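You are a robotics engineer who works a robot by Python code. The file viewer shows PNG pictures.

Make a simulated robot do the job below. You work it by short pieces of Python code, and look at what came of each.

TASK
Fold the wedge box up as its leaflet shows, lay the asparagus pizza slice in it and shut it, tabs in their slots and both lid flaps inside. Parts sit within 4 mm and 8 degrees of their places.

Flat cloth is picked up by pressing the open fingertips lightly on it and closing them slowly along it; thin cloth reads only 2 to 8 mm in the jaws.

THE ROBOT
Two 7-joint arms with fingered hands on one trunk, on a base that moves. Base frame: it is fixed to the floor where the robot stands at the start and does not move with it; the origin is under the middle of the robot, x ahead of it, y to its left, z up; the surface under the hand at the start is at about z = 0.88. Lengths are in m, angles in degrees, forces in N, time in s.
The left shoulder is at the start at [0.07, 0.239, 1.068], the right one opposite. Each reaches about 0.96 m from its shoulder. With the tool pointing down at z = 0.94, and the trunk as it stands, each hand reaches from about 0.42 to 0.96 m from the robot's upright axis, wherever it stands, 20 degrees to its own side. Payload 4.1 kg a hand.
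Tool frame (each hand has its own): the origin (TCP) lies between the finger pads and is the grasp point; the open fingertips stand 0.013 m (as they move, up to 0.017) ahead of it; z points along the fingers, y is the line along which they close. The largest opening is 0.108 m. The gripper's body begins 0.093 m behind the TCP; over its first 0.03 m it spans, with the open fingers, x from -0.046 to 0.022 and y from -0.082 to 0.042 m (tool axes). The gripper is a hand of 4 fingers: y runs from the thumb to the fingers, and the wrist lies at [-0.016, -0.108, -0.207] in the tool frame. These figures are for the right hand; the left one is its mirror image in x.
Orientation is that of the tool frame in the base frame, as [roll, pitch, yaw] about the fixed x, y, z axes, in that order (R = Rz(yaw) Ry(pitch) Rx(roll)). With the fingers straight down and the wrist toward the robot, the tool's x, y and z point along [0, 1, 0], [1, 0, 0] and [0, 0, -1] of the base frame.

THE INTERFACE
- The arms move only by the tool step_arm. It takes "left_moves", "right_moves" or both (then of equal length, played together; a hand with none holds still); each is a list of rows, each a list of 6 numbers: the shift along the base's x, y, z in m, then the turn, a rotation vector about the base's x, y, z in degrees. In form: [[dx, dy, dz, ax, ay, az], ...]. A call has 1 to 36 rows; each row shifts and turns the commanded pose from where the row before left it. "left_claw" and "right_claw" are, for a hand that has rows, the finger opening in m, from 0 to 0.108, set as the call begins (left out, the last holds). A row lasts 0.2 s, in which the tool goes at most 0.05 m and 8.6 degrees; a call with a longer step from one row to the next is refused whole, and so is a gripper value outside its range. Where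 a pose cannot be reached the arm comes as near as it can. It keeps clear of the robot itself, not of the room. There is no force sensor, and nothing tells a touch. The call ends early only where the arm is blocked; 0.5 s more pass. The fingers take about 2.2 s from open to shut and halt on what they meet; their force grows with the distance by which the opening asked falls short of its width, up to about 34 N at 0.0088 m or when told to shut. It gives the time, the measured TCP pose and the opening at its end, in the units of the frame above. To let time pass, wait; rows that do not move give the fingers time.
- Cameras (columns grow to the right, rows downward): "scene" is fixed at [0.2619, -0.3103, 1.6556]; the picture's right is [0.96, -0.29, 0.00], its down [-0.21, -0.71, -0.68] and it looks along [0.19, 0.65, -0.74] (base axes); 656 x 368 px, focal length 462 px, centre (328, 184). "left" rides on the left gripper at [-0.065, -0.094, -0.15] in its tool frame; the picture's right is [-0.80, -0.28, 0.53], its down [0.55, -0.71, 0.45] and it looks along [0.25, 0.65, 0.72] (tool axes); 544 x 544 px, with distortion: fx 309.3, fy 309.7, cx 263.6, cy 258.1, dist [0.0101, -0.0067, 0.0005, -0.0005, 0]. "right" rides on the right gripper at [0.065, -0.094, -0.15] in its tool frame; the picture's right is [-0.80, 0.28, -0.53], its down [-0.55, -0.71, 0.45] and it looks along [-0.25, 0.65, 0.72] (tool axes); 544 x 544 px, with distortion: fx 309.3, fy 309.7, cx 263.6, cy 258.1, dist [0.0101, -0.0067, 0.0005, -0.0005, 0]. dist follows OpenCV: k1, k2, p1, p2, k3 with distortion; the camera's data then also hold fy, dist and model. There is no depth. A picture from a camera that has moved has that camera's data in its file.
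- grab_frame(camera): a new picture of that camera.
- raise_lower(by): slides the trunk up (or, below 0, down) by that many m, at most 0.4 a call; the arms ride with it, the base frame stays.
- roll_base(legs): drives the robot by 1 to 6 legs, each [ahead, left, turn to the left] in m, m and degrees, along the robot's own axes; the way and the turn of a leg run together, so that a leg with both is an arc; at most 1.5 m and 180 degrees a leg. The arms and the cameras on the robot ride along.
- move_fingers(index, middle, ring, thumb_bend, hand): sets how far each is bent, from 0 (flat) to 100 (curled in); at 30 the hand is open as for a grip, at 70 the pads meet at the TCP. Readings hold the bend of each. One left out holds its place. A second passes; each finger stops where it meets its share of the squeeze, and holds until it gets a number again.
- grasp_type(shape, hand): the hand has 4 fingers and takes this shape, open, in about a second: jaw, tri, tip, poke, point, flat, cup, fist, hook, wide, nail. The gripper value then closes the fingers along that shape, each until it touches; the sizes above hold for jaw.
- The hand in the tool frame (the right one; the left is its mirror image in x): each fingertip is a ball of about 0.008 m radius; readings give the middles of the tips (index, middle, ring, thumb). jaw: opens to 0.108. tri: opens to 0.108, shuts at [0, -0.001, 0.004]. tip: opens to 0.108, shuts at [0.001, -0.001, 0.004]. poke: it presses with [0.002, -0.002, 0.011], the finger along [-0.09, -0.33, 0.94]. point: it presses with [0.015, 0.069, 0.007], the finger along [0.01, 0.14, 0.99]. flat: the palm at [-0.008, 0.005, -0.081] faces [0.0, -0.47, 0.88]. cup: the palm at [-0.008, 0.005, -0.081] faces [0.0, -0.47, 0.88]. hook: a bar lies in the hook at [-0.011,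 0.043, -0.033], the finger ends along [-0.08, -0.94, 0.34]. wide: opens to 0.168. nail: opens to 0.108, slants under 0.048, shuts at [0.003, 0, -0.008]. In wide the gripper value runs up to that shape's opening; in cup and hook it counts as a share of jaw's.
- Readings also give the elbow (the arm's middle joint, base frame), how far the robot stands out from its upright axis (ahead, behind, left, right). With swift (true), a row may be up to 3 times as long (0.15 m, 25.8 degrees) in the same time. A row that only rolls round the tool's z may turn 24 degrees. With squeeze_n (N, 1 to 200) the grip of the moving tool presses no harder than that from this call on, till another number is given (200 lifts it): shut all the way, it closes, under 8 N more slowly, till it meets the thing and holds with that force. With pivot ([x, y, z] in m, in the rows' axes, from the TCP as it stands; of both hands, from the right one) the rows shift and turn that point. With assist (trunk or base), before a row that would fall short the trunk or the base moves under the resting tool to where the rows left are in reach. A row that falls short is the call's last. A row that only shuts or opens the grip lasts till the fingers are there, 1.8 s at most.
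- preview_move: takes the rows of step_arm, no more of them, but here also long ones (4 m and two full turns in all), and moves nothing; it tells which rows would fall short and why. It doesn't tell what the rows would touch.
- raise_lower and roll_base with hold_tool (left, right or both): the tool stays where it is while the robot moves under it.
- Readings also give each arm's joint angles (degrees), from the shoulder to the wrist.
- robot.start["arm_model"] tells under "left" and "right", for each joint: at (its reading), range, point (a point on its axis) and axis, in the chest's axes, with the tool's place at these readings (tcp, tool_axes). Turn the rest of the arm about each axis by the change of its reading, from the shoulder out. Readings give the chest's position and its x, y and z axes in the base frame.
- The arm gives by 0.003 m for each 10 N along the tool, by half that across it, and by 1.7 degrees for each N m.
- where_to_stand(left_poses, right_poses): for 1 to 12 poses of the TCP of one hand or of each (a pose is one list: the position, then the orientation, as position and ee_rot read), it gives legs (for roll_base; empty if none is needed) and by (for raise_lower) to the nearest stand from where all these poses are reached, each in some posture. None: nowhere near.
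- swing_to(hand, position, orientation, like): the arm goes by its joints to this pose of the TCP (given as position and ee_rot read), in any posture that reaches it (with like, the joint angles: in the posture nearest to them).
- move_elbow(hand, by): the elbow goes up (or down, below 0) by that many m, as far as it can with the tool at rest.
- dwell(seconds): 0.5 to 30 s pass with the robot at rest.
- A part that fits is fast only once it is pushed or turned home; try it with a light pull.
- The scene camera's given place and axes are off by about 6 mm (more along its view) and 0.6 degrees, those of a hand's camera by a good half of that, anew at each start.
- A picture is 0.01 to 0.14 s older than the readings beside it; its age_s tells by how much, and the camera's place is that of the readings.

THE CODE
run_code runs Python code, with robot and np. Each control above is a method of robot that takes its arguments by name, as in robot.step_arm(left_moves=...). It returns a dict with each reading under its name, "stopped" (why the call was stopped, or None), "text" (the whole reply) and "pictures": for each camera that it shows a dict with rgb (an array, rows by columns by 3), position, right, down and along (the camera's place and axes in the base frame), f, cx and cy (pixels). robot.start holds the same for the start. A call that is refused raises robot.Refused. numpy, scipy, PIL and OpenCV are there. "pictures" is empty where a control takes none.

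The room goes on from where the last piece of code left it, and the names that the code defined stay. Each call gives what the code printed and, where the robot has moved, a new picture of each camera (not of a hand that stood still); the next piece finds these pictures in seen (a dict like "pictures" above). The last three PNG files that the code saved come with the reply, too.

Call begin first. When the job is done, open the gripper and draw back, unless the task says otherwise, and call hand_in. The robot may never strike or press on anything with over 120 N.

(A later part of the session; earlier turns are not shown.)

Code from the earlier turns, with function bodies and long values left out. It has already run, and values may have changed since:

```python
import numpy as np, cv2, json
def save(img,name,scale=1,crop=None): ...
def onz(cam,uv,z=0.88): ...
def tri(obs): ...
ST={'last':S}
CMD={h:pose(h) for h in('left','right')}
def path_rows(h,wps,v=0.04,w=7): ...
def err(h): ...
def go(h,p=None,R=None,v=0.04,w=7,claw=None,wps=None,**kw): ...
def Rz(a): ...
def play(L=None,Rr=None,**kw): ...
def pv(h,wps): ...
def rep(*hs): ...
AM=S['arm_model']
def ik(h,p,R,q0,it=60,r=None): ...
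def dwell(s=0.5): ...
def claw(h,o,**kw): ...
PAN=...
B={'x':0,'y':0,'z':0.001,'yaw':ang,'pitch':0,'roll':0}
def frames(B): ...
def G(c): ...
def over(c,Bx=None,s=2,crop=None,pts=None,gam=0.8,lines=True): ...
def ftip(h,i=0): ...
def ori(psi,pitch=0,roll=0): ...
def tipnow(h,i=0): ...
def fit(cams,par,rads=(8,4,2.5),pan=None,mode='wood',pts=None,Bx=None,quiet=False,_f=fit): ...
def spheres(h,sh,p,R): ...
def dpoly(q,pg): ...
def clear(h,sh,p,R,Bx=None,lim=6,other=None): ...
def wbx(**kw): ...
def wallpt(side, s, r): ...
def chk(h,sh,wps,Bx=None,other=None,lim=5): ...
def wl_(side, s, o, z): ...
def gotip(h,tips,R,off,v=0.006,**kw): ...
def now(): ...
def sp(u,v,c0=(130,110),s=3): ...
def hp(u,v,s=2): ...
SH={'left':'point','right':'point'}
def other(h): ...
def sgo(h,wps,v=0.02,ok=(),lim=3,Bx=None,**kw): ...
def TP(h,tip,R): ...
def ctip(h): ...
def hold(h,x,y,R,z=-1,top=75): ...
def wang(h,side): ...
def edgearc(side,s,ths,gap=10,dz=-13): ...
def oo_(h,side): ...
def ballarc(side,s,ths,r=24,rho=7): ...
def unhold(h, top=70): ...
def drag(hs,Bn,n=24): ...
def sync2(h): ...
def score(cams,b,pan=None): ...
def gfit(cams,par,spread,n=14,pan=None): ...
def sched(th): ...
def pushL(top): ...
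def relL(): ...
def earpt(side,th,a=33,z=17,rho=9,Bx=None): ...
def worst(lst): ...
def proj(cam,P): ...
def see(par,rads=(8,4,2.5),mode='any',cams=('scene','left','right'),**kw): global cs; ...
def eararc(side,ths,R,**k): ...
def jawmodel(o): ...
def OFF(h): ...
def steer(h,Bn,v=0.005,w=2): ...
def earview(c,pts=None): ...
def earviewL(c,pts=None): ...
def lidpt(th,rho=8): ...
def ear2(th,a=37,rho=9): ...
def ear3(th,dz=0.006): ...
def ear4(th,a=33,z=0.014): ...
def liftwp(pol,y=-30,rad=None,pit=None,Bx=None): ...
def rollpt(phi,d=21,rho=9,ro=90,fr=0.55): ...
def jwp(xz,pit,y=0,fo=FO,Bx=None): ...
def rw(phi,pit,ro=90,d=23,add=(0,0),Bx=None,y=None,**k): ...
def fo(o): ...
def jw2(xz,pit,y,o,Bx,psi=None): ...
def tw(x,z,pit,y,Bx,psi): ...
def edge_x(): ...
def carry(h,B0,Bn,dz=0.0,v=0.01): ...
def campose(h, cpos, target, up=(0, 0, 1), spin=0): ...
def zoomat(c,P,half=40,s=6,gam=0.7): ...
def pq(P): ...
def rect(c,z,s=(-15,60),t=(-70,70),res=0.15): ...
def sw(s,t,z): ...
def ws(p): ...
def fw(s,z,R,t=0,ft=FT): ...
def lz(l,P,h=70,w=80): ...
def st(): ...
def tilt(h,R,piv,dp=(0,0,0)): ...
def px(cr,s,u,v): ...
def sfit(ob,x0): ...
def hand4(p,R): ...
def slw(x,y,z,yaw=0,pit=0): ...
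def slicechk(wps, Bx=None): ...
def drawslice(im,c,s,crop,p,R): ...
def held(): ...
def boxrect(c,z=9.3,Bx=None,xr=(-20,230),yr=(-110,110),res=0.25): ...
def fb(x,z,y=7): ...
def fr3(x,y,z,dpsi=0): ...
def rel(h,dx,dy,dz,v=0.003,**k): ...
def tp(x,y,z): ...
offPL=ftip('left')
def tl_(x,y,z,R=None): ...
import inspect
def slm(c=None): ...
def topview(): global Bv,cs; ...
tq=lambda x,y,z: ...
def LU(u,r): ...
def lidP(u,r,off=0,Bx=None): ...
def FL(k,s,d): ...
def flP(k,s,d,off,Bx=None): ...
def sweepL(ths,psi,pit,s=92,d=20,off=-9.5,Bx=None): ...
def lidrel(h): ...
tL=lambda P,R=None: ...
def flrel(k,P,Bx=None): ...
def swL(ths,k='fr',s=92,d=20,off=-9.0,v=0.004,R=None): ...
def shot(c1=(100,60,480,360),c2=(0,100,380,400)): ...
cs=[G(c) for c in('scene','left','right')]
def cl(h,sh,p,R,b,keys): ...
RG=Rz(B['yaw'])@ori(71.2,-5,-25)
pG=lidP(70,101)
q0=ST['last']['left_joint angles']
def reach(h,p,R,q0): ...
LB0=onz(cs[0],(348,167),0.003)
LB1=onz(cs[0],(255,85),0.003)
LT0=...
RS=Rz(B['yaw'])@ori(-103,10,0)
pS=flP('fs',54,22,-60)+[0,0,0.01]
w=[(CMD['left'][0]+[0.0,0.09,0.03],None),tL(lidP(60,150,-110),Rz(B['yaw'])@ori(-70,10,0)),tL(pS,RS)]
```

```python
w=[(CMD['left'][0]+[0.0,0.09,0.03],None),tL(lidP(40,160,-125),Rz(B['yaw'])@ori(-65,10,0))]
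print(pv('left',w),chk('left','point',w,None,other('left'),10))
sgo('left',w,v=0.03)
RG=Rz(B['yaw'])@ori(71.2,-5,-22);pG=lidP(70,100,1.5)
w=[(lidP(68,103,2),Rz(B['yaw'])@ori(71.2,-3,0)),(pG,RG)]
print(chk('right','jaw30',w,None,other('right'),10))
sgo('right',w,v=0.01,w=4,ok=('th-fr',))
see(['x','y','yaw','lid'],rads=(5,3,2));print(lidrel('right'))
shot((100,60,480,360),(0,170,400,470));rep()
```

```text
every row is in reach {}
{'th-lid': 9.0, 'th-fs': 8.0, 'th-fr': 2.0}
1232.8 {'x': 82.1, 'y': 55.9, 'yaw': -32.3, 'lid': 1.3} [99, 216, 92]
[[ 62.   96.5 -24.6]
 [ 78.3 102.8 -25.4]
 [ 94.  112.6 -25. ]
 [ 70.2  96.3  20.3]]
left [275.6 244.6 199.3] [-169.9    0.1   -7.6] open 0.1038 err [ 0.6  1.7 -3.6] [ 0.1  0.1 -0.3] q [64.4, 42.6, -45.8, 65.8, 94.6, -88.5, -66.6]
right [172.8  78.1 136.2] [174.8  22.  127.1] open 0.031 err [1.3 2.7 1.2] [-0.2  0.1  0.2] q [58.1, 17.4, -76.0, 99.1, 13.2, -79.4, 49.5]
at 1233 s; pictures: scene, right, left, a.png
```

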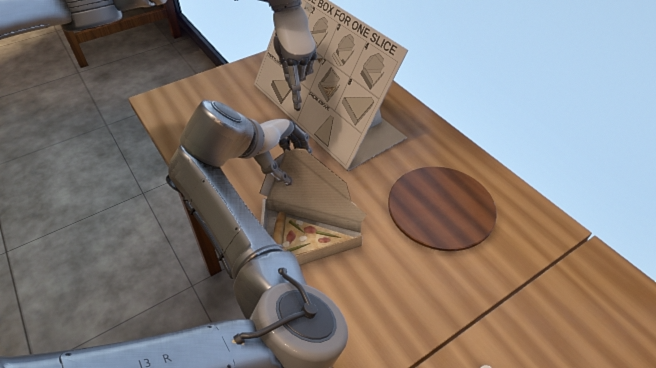

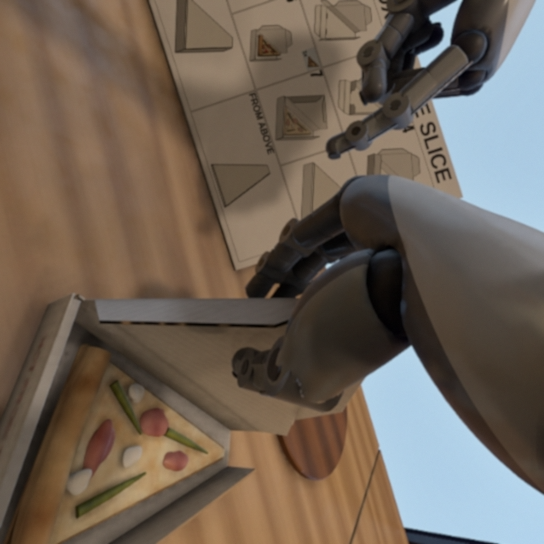

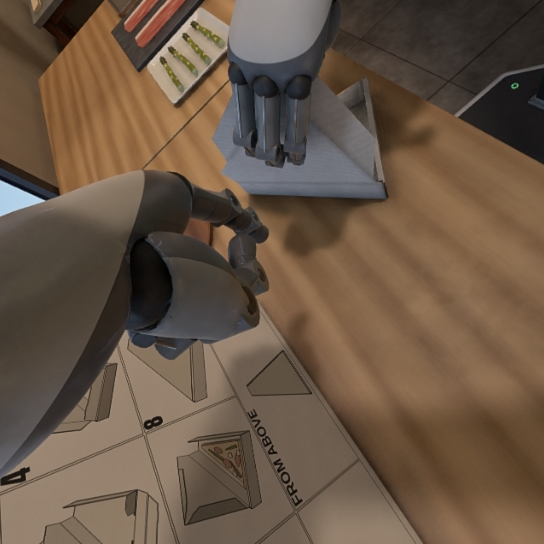

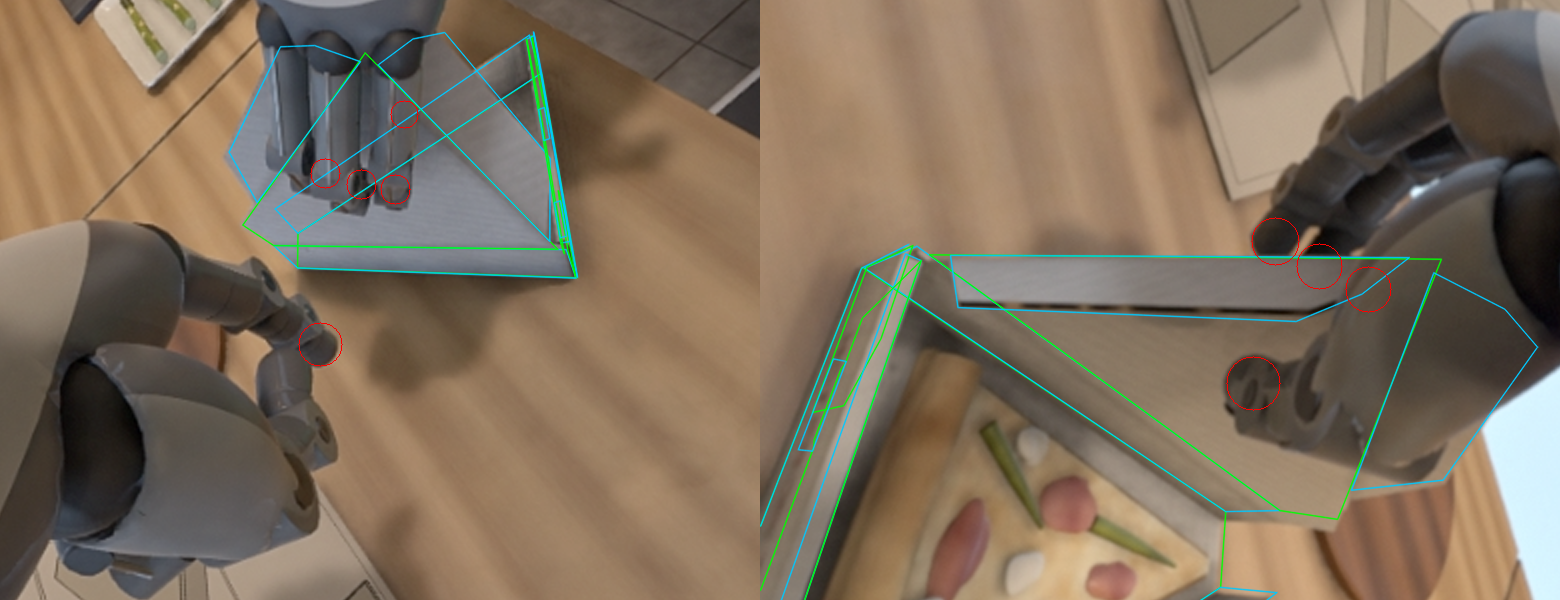

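```python
n_=frames(B)['lid'][0][:,2]
go('right',CMD['right'][0]+n_*0.0025+[0,0,0.004],v=0.002)
claw('right',0.0,squeeze_n=14);SH['right']='jaw0';dwell(0.5)
print(lidrel('right'),ST['last']['right_fingertips'],err('right')[0])
go('right',CMD['right'][0]+[0,0,-0.003],v=0.001)
see(['x','y','yaw','lid'],rads=(6,4,2.5));print(lidrel('right'),ST['last']['right_fingertips'],err('right')[0])
RS=Rz(B['yaw'])@ori(-103,10,0)
def fposL(k,th,s,d,R,gap=-1.0,Bx=None):
    b=dict(Bx or B);b[k]=th;F=frames(b)[k];p=flP(k,s,d,-25,b)-R@offPL
    for it in range(60):
        c,r=spheres('left','point',p,R)['idx'];dd=(dpoly((c-F[1])@F[0],PAN[k][2])-r-0.0008).min()*1000-gap
        if dd<0.1: break
        p=p+F[0][:,2]*min(dd,2)/1000*0.9
    return (p,R)
w=[tL(lidP(110,165,-55),Rz(B['yaw'])@ori(-95,14,0)),fposL('fs',3,54,21,RS,12)]
print(pv('left',w),chk('left','point',w,None,other('left'),10))
sgo('left',w,v=0.015)
see(['x','y','yaw','lid'],rads=(5,3,2));print(flrel('fs',tipnow('left')))
shot((100,60,480,360),(100,200,480,500));rep()
```

```text
[[ 61.7  96.   -1.9]
 [ 80.  104.1  -2.3]
 [ 95.7 114.1  -2.3]
 [ 70.3 100.9  11.3]] [[0.01, 0.0028, 0.0045], [-0.0099, 0.0038, 0.0036], [-0.0282, 0.0045, -0.0001], [-0.0001, -0.01, 0.0021]] [ 0.6  0.2 -0.4]
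1237.3 {'x': 83.4, 'y': 58.2, 'yaw': -33.1, 'lid': 4.4} [100, 214, 79]
[[ 62.8  97.7  -7. ]
 [ 79.3 104.4  -7.8]
 [ 95.  114.4  -8.5]
 [ 69.8 102.    6.1]] [[0.0079, 0.003, 0.004], [-0.0099, 0.0038, 0.0036], [-0.0282, 0.0045, -0.0001], [-0.0001, -0.01, 0.0021]] [1.6 1.6 3.2]
every row is in reach {'idx-other.idx': 16.0}
1240.4 {'x': 83.3, 'y': 58.4, 'yaw': -32.6, 'lid': 5.0} [98, 112, 83]
[[ 55.8  20.6 -25.5]]
left [275.1  82.3 183.6] [-169.8    0.   -46.2] open 0.1038 err [ 0.9  0.5 -1.1] [ 0.1 -0.1 -0.1] q [75.1, 20.3, -51.1, 45.9, 92.7, -99.4, -98.2]
right [170.8  75.1 139.2] [174.9  21.9 127.2] open 0.0 err [1.2 1.3 3.2] [-0.2  0.2  0.2] q [58.0, 17.6, -75.7, 99.8, 13.3, -79.7, 49.3]
at 1240 s; pictures: scene, right, left, a.png
```

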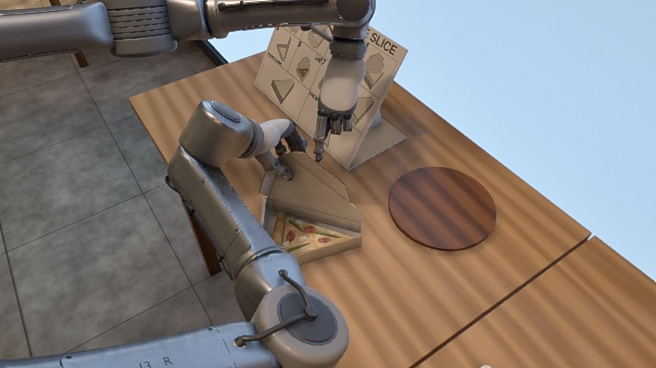

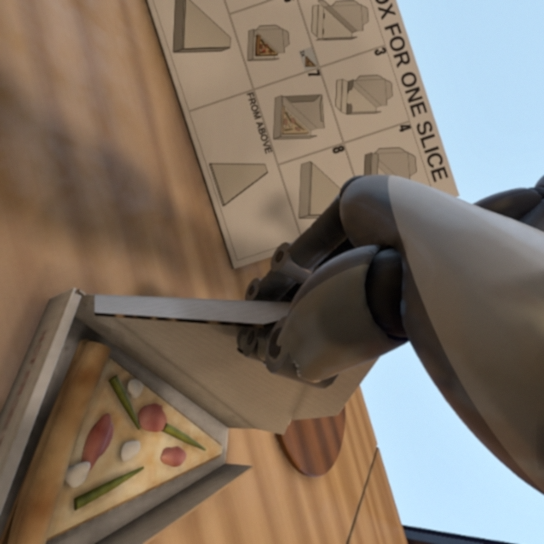

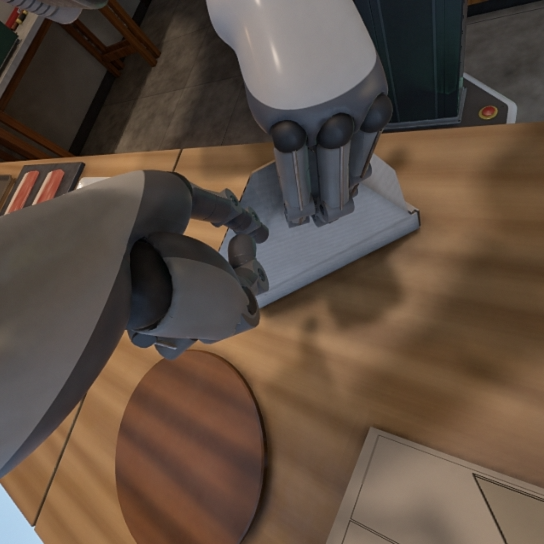

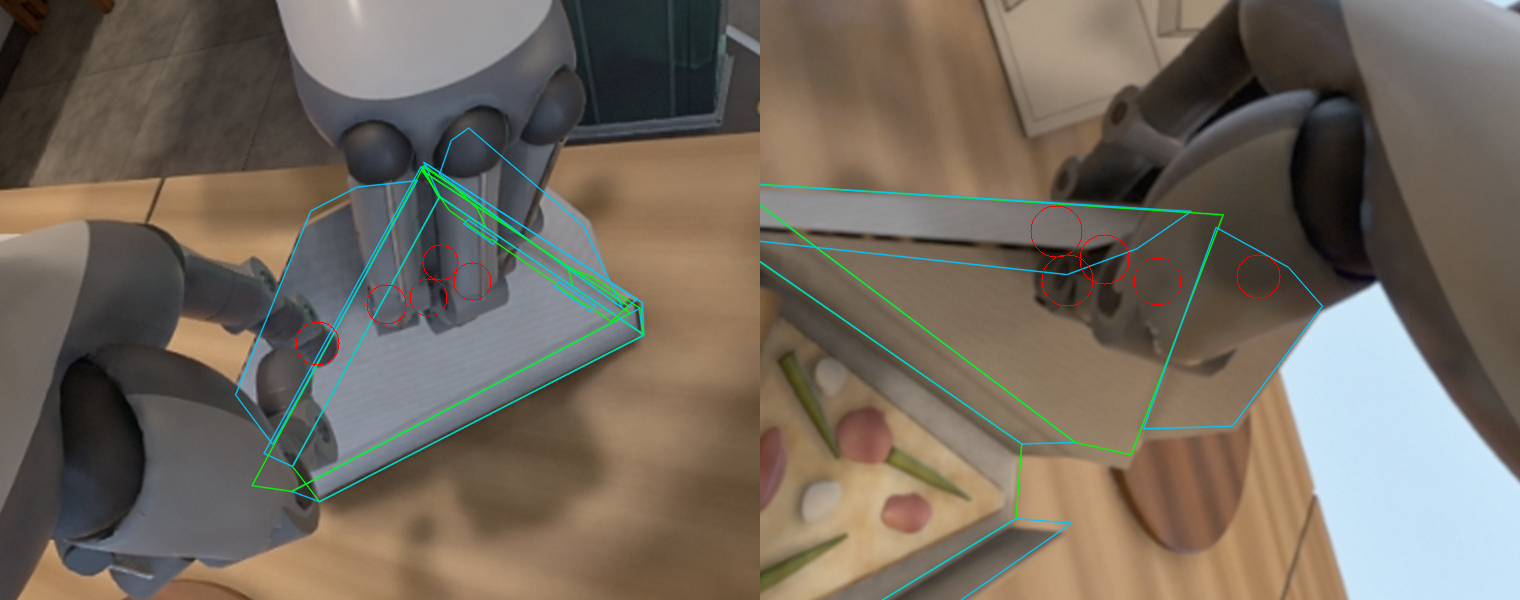

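```python
go('right',CMD['right'][0]+[0,0,0.001],v=0.001)
B['fr']=58
w=[fposL('fs',t,54,21,RS,-1.5) for t in(3,20,35,52)]
print([flrel('fs',p+R@offPL,dict(B,fs=t))[0].tolist() for (p,R),t in zip(w,(3,20,35,52))])
sgo('left',w,v=0.004,ok=('idx-fs',));B['fs']=42
see(['x','y','yaw','lid','fs'],rads=(8,5,2.5));print(flrel('fs',tipnow('left')),ftip('left'),lidrel('right'),ST['last']['right_fingertips'],err('right')[0])
shot((100,60,480,360),(100,200,480,500));save(over(cs[0],s=5,crop=(240,120,400,280)),'b.png')
```

```text
[[54.0, 21.0, -13.1], [54.0, 21.0, -8.9], [54.0, 21.0, -8.1], [54.0, 21.0, -7.9]]
1244.0 {'x': 91.4, 'y': 73.4, 'yaw': -39.5, 'lid': 12.0, 'fs': 11.0} [116, 118, 111]
[[53.7 17.6 -7.4]] [-0.0145  0.0652  0.0004] [[ 62.5  96.   -4.9]
 [ 80.  104.6  -6.8]
 [ 95.8 113.1  -9.8]
 [ 72.7 101.5   7.4]] [[0.0097, 0.002, 0.004], [-0.0098, 0.0009, 0.002], [-0.0278, 0.001, -0.0007], [0.0002, -0.0119, 0.0031]] [ 0.8 -1.2  0.3]
at 1244 s; pictures: scene, left, a.png, b.png
```

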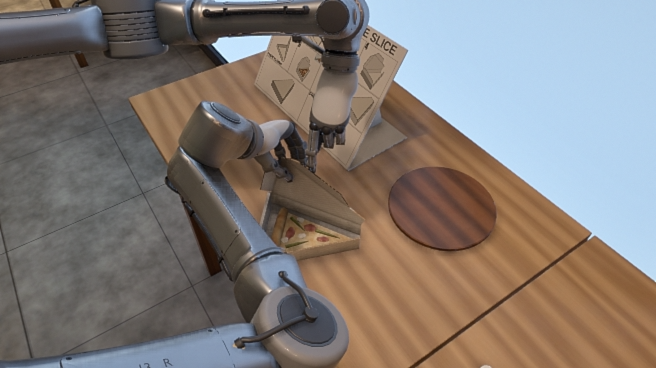

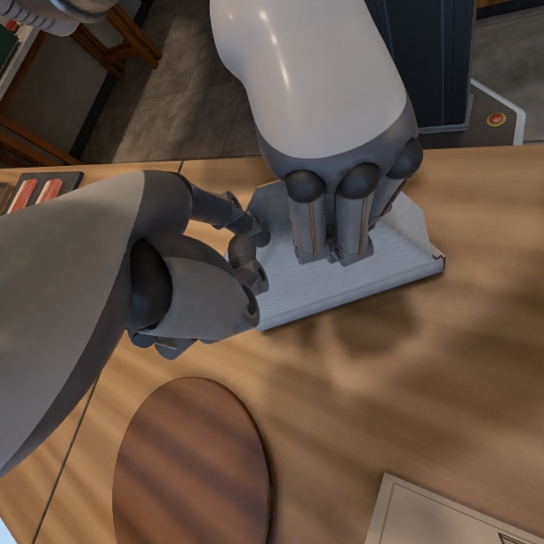

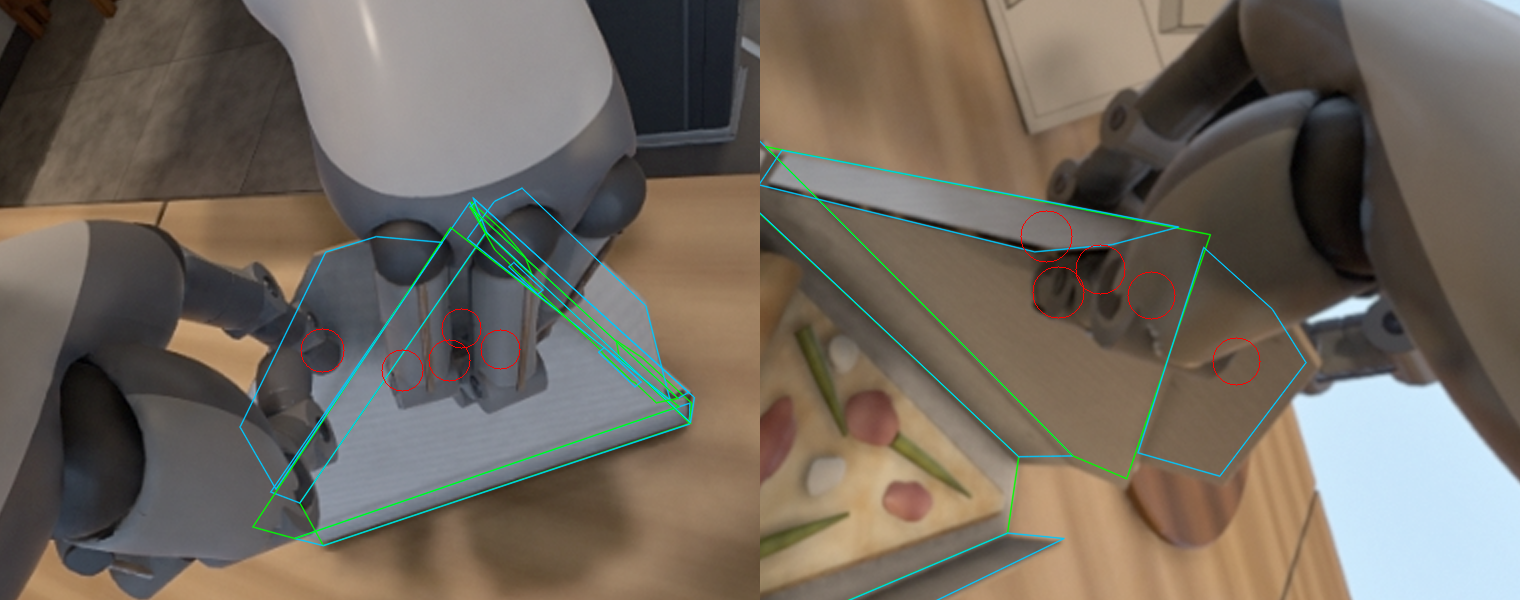

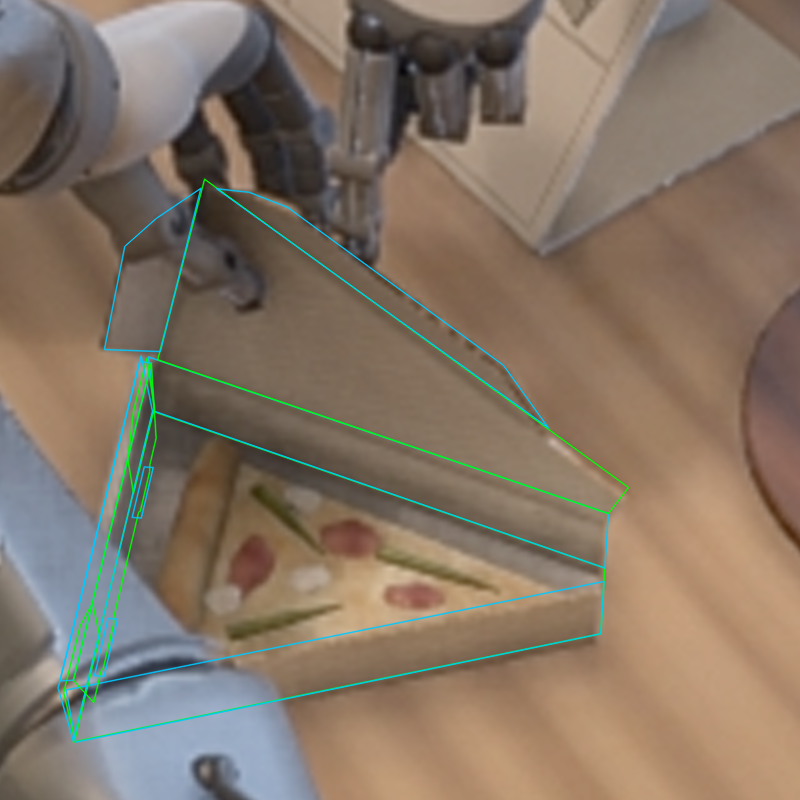

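```python
nh=Rz(B['yaw'])@np.array([-0.322,-0.947,0])
go('left',CMD['left'][0]-nh*0.022+[0,0,0.035],v=0.01)
pv_=np.array([0.001,-0.004,0.003])
go('right',wps=[tilt('right',Rz(10)@CMD['right'][1],pv_,-nh*0.008+[0,0,0.002])],w=2)
cs=[G(c) for c in('scene','left','right')];B['fs']=4
gfit(cs,['x','y','yaw','lid'],{'x':0.008,'y':0.012,'yaw':8,'lid':6},n=10)
print(lidrel('right'),ST['last']['right_fingertips'],err('right')[0])
shot((100,60,480,360),(100,200,480,500));save(over(cs[0],s=5,crop=(240,120,400,280)),'b.png')
```

```text
{'x': 89.8, 'y': 58.3, 'yaw': -30.8, 'lid': 3.8} [106, 129, 108]
[[ 63.9  98.3  -4.8]
 [ 79.  107.5  -5.5]
 [ 94.9 116.1  -6.5]
 [ 70.8 102.    7.3]] [[0.0074, 0.0031, 0.005], [-0.0099, 0.002, 0.0017], [-0.0278, 0.001, -0.0007], [0.0012, -0.0097, 0.0028]] [ 0.7 -0.4  1.5]
at 1248 s; pictures: scene, right, left, a.png, b.png
```

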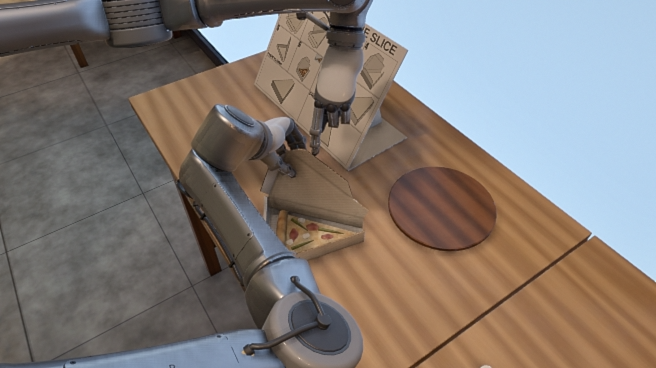

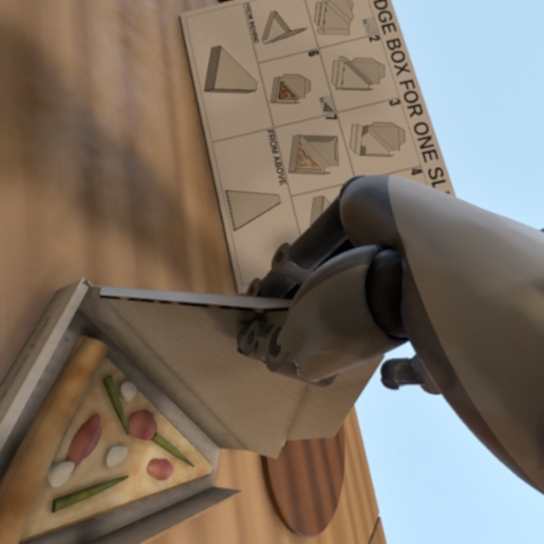

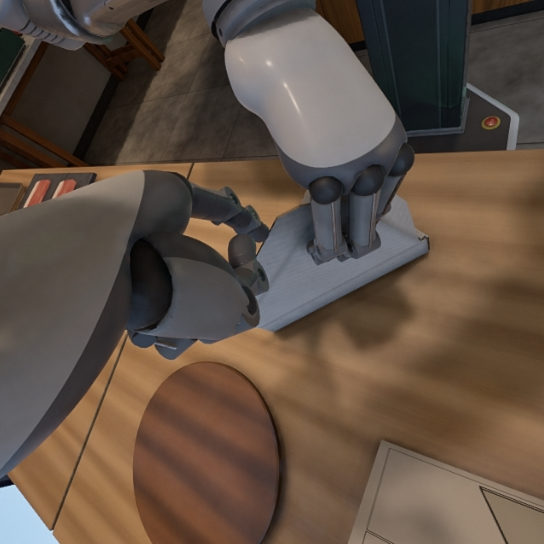

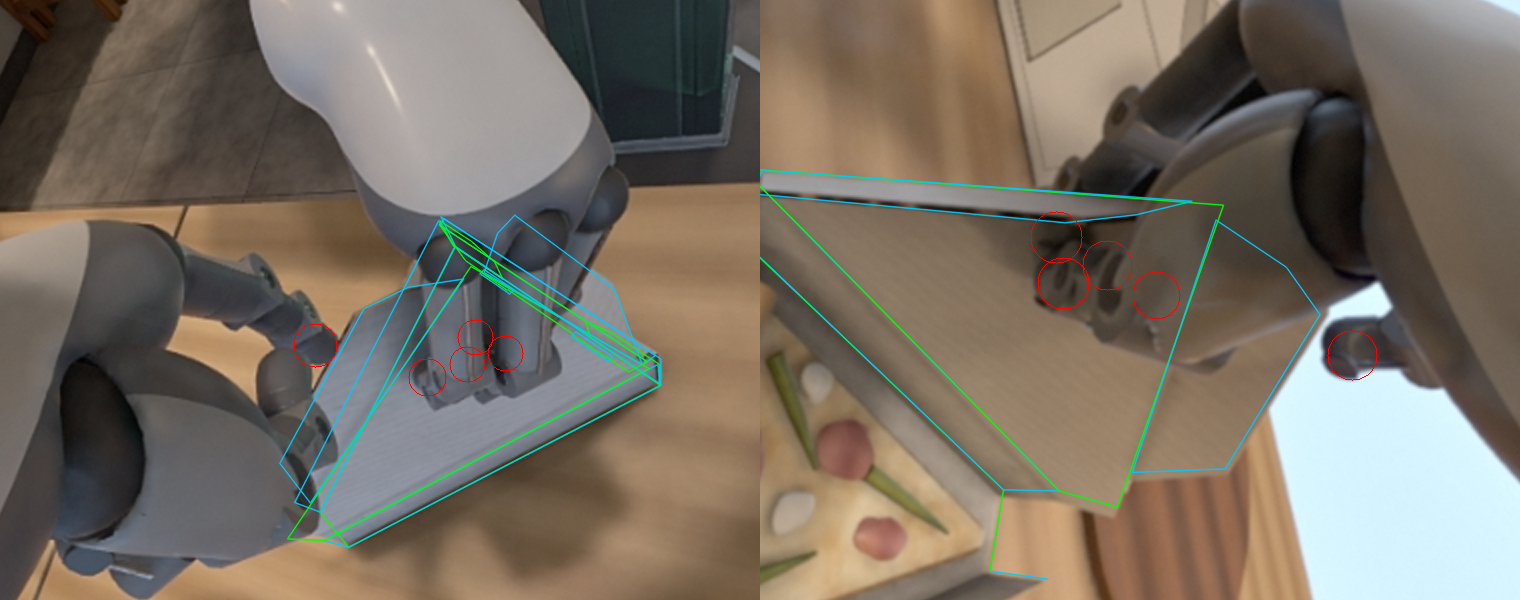

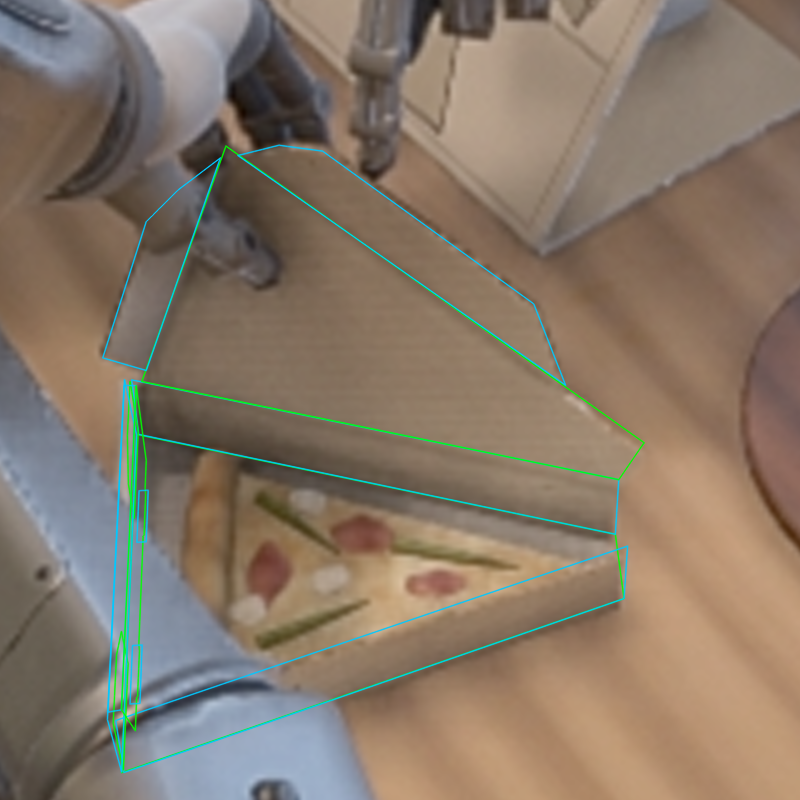

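```python
nh=Rz(B['yaw'])@np.array([-0.322,-0.947,0])
claw('right',0.0,squeeze_n=20)
go('right',wps=[tilt('right',Rz(-2)@CMD['right'][1],pv_,-nh*0.010+[0,0,-0.002])],w=2,v=0.003)
B['lid']=-1
see(['x','y','yaw','lid'],rads=(8,4,2.5));print(lidrel('right'),ST['last']['right_fingertips'],err('right')[0])
NAIL=np.array([[0,9,0],[4.5,4,10.5],[-4.5,4,10.5]])/1000
def supp(R,n):
    c=np.vstack([NAIL@R.T,n*0.008]);k=c@n;w=np.exp((k-k.max())/0.0008);return (w@c)/w.sum()+n*(k.max()-(w@k)/w.sum())
def cposL(k,th,s,d,R,gap=-1.0,Bx=None):
    b=dict(Bx or B);b[k]=th;n=frames(b)[k][0][:,2]
    return (flP(k,s,d,-0.85-gap,b)-supp(R,n)-R@offPL,R)
RS=Rz(B['yaw'])@ori(-103,10,0)
for t in(3,20,40,60,80,100):
    p,R=cposL('fs',t,46,24.5,RS);b=dict(B,fs=t);print(t,flrel('fs',p+R@offPL,b)[0],clear('left','point',p,R,b,14,other('left')))
w=[cposL('fs',3,46,24.5,RS,10)];print(pv('left',w),chk('left','point',w,None,other('left'),10))
```

```text
1249.9 {'x': 92.8, 'y': 69.2, 'yaw': -35.3, 'lid': 2.6} [116, 56, 72]
[[ 57.4  96.5  -6.6]
 [ 77.2 105.9  -8.7]
 [ 92.2 115.  -10.1]
 [ 70.3 100.2   4.9]] [[0.0122, 0.0036, 0.0035], [-0.0097, 0.0024, 0.0018], [-0.027, 0.0015, -0.0014], [0.0008, -0.0099, 0.0031]] [0.4 1.2 2. ]
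3 [44.8 24.6 -8.7] ['idx-fs -4', 'idx-other.idx 20', 'idx-other.palm 29']
20 [44.9 23.5 -8.4] ['idx-fs -2', 'idx-other.idx 24', 'idx-other.palm 28']
40 [43.3 29.9 -9.3] ['idx-fs -0', 'idx-other.palm 29']
60 [ 42.9  27.7 -11.1] ['idx-fs 2', 'idx-other.palm 25', 'th-other.idx 26', 'th-other.palm 28']
80 [ 42.8  23.7 -11.5] ['idx-fs 3', 'idx-other.th 28', 'idx-other.palm 20', 'th-other.idx 19', 'th-other.palm 24', 'palm-other.palm 24']
100 [ 42.9  19.9 -10.5] ['idx-fs 2', 'idx-other.idx 25', 'idx-other.th 21', 'idx-other.palm 16', 'th-other.idx 11', 'th-other.palm 22', 'palm-other.palm 17']
every row is in reach {'idx-fs': 1.0, 'idx-other.idx': 17.0}
at 1250 s; pictures: scene, right
```

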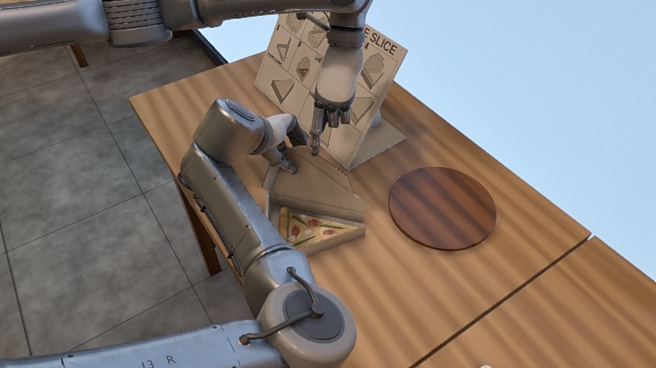

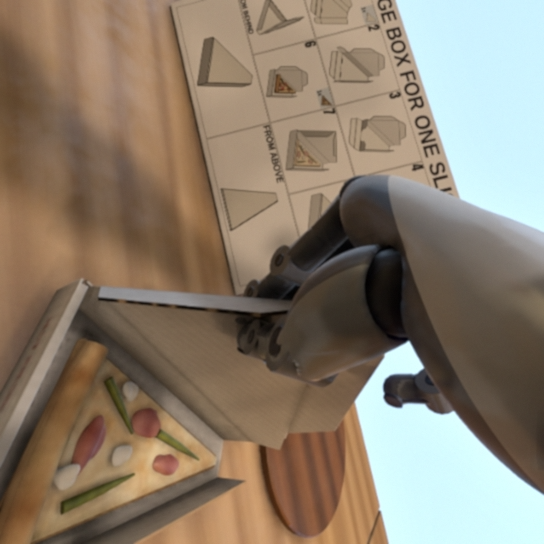

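```python
for i in range(2):
    go('right',CMD['right'][0]+[0,0,-0.0015],v=0.001);print(err('right')[0],ST['last']['right_fingertips'])
cs=[G(c) for c in('scene','left','right')]
gfit(cs,['x','y','yaw','lid'],{'x':0.006,'y':0.008,'yaw':4,'lid':3},n=10)
b=dict(B);fit(cs,['x','y','yaw','lid','fr','wl','wr','fs'],rads=(3,2),mode='any',Bx=b)
print(lidrel('right'))
shot((100,60,480,360),(100,200,480,500));save(over(cs[0],s=5,crop=(240,120,400,280)),'b.png')
```

```text
[-0.7  0.5  1.6] [[0.0079, 0.0017, 0.0049], [-0.0097, 0.0024, 0.0018], [-0.027, 0.0015, -0.0014], [0.0013, -0.0109, 0.0032]]
[-1.1  0.6  2.7] [[0.007, 0.0017, 0.0034], [-0.0097, 0.0024, 0.0018], [-0.0263, 0.002, -0.0006], [0.0013, -0.0109, 0.0032]]
{'x': 97.7, 'y': 60.9, 'yaw': -27.8, 'lid': 4.6} [128, 131, 100]
{'x': 97.6, 'y': 61.0, 'yaw': -27.8, 'lid': 3.2, 'fr': 57.2, 'wl': 90.1, 'wr': 90.4, 'fs': 6.3} [123, 133, 102]
[[ 63.1  96.1  -4.4]
 [ 78.  103.6  -5.9]
 [ 92.7 111.8  -6.2]
 [ 69.1  98.    7.9]]
at 1252 s; pictures: scene, a.png, b.png
```

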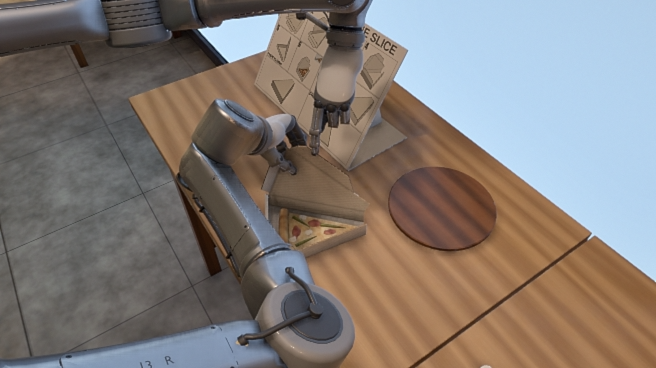

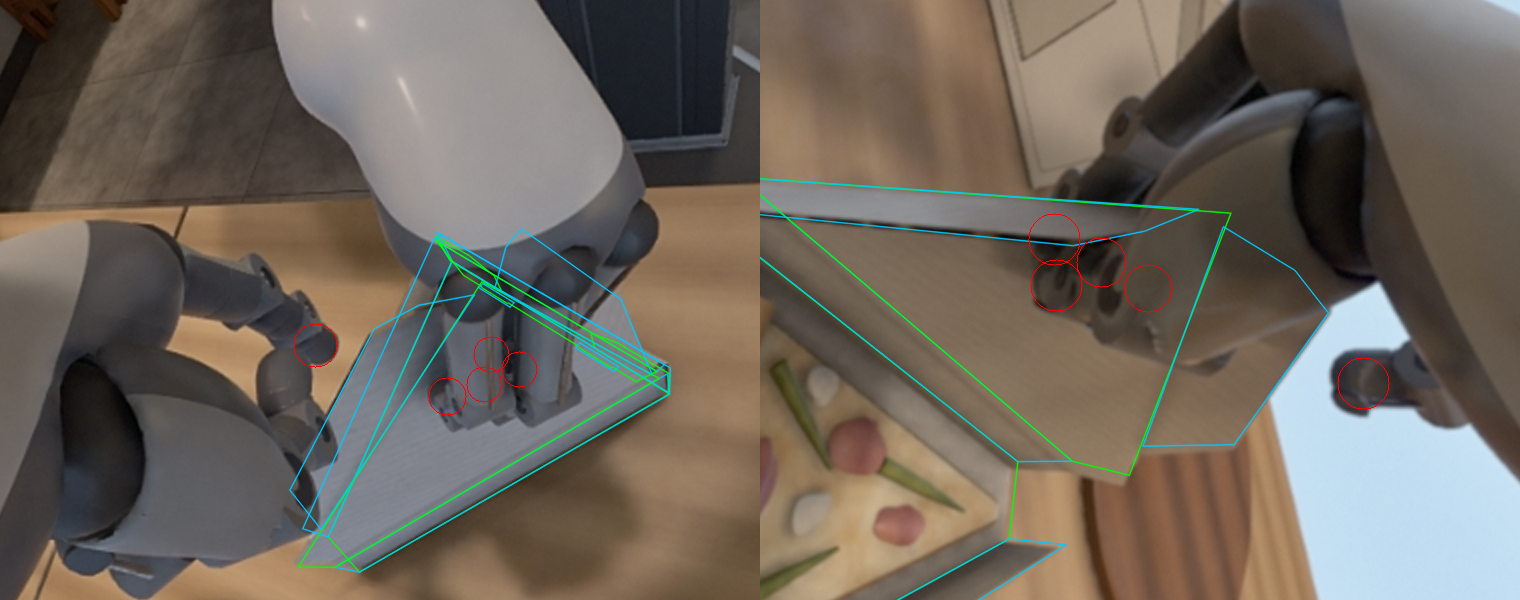

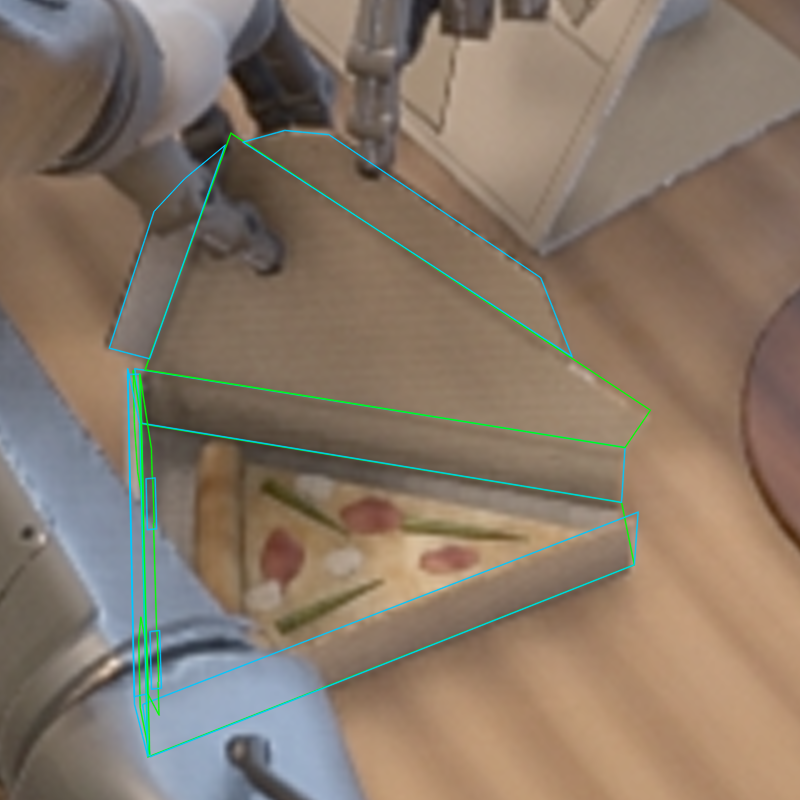

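```python
B.update(wl=90,wr=90,lid=3.4,fs=5,fr=57)
RS=Rz(B['yaw'])@ori(-103,10,0)
sgo('left',[cposL('fs',3,46,40,RS,16),cposL('fs',3,46,25,RS,10)],v=0.008,ok=('idx-fs',))
def both(wL,v,dzR):
    L=path_rows('left',wL,v);return play(L,[[0,0,dzR/1000/len(L),0,0,0]]*len(L))
both([cposL('fs',t,46,d,RS,-1.5) for t,d in((3,25),(20,26),(35,23),(48,23))],0.003,-3)
B['fs']=38
see(['x','y','yaw','lid','fs'],rads=(8,5,2.5));print(flrel('fs',tipnow('left')),ftip('left'),lidrel('right'),ST['last']['right_fingertips'],err('right')[0])
shot((100,60,480,360),(100,200,480,500));save(over(cs[0],s=5,crop=(240,120,400,280)),'b.png')
```

```text
1256.7 {'x': 101.2, 'y': 61.5, 'yaw': -27.8, 'lid': 4.6, 'fs': 27.7} [97, 42, 31]
[[40.8 27.7  1.8]] [-0.0147  0.0692 -0.0011] [[ 62.5  92.8  -4.1]
 [ 78.3 103.   -2.8]
 [ 92.2 110.5  -3.7]
 [ 68.5  96.2   8.4]] [[0.0072, 0.002, 0.0047], [-0.0111, -0.0002, 0.0007], [-0.0268, -0.0001, -0.0013], [0.001, -0.0108, 0.0033]] [-0.3 -0.1  3.6]
at 1257 s; pictures: scene, right, left, a.png, b.png
```

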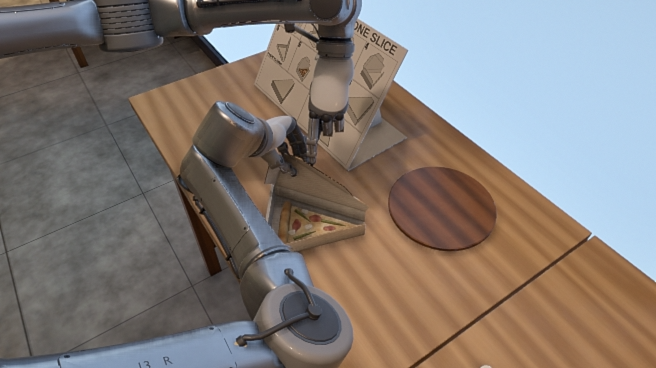

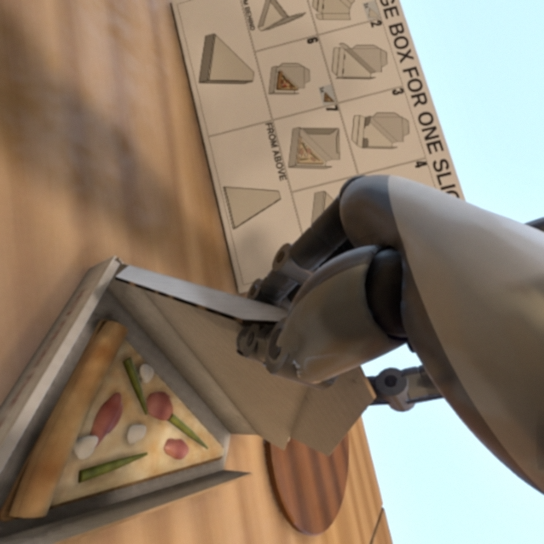

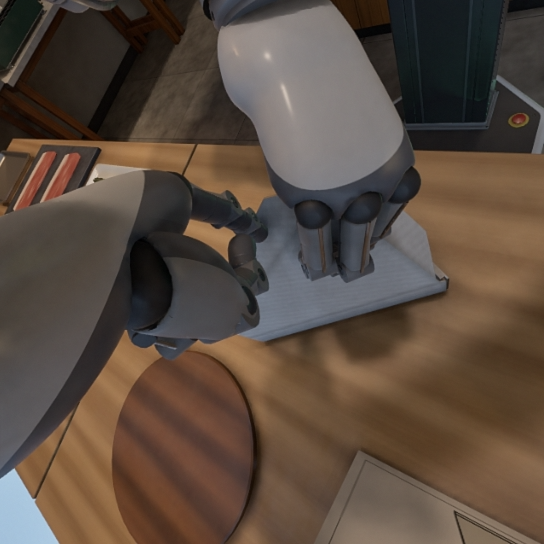

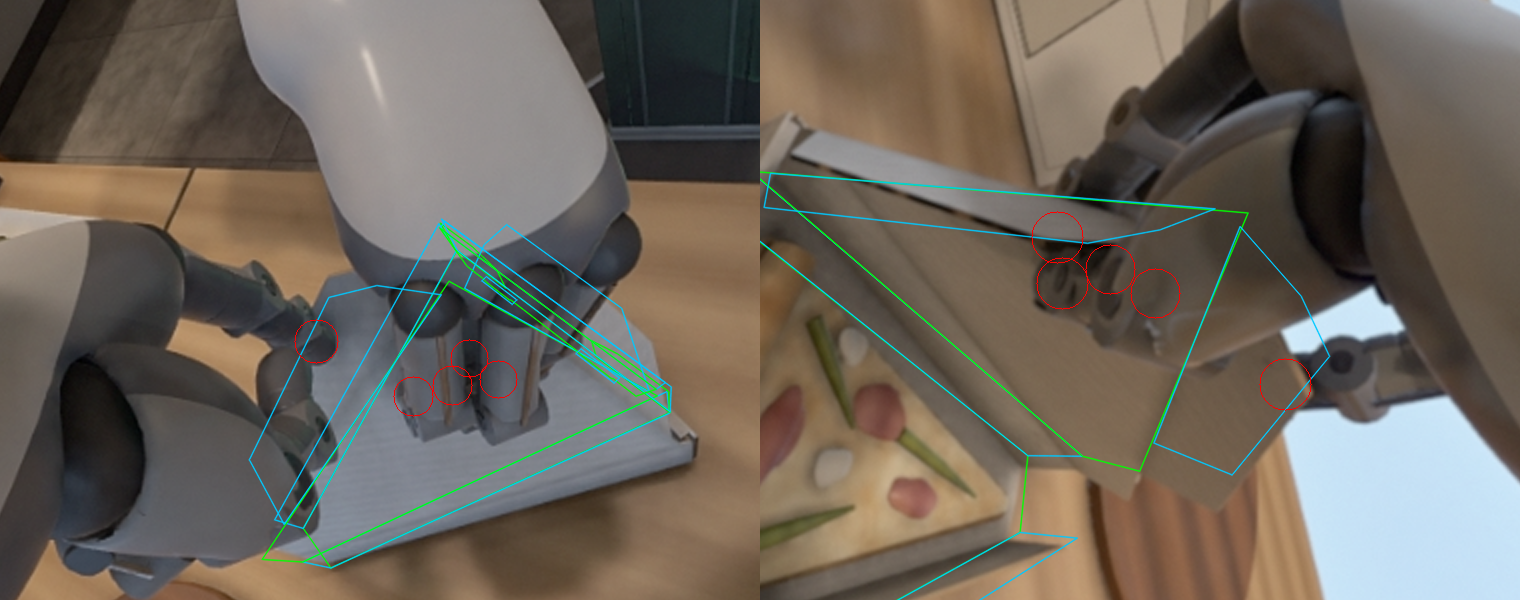

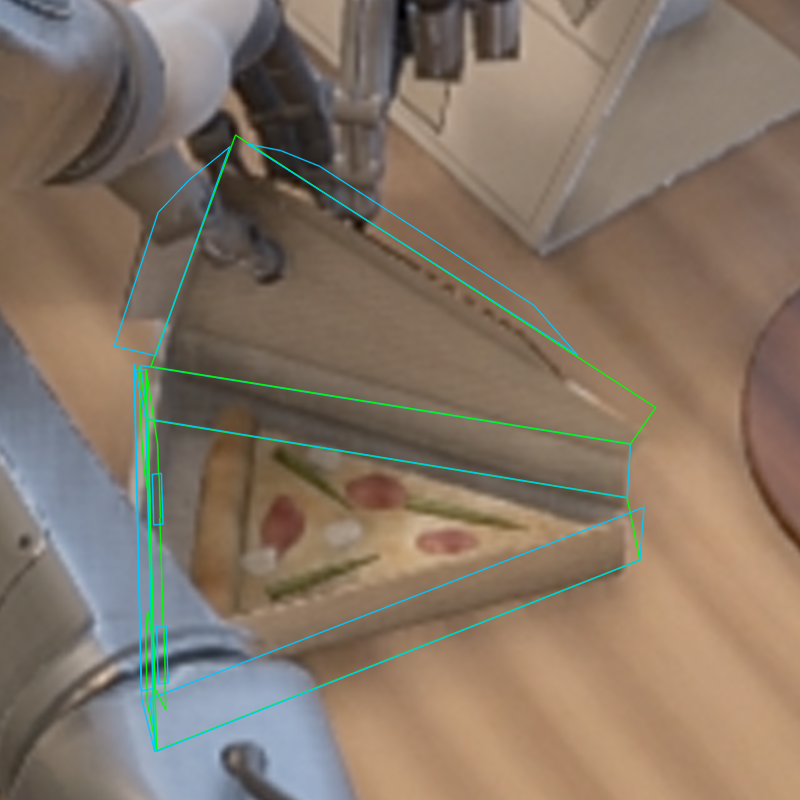

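```python
B.update(x=0.103,y=0.085,yaw=-37,lid=16,fs=22)
gfit(cs,['x','y','yaw','lid','fs'],{'x':0.008,'y':0.008,'yaw':4,'lid':5,'fs':8},n=12)
b=dict(B);fit(cs,['x','y','yaw','lid','fr','wl','wr','fs'],rads=(3,2),mode='any',Bx=b)
b=dict(B);fit(cs,['x','y','yaw','lid','roll','pitch','z','fs'],rads=(3,2),mode='any',Bx=b)
print(flrel('fs',tipnow('left')),lidrel('right'))
shot((100,60,480,360),(100,200,480,500));save(over(cs[0],s=5,crop=(240,120,400,280)),'b.png')
```

```text
{'x': 113.1, 'y': 85.4, 'yaw': -35.6, 'lid': 16.4, 'fs': -111.6} [108, 124, 105]
{'x': 113.3, 'y': 86.3, 'yaw': -35.7, 'lid': 14.9, 'fr': 56.9, 'wl': 91.6, 'wr': 87.5, 'fs': -109.9} [104, 125, 100]
{'x': 113.6, 'y': 86.6, 'yaw': -36.0, 'lid': 12.7, 'roll': 2.6, 'pitch': -1.5, 'z': -4.4, 'fs': -111.6} [108, 124, 99]
[[42.  -7.8 28.2]] [[ 64.1  95.4  -4.2]
 [ 80.  105.1  -7. ]
 [ 93.8 111.8 -11.2]
 [ 71.8 101.    6.5]]
at 1257 s; pictures: a.png, b.png
```

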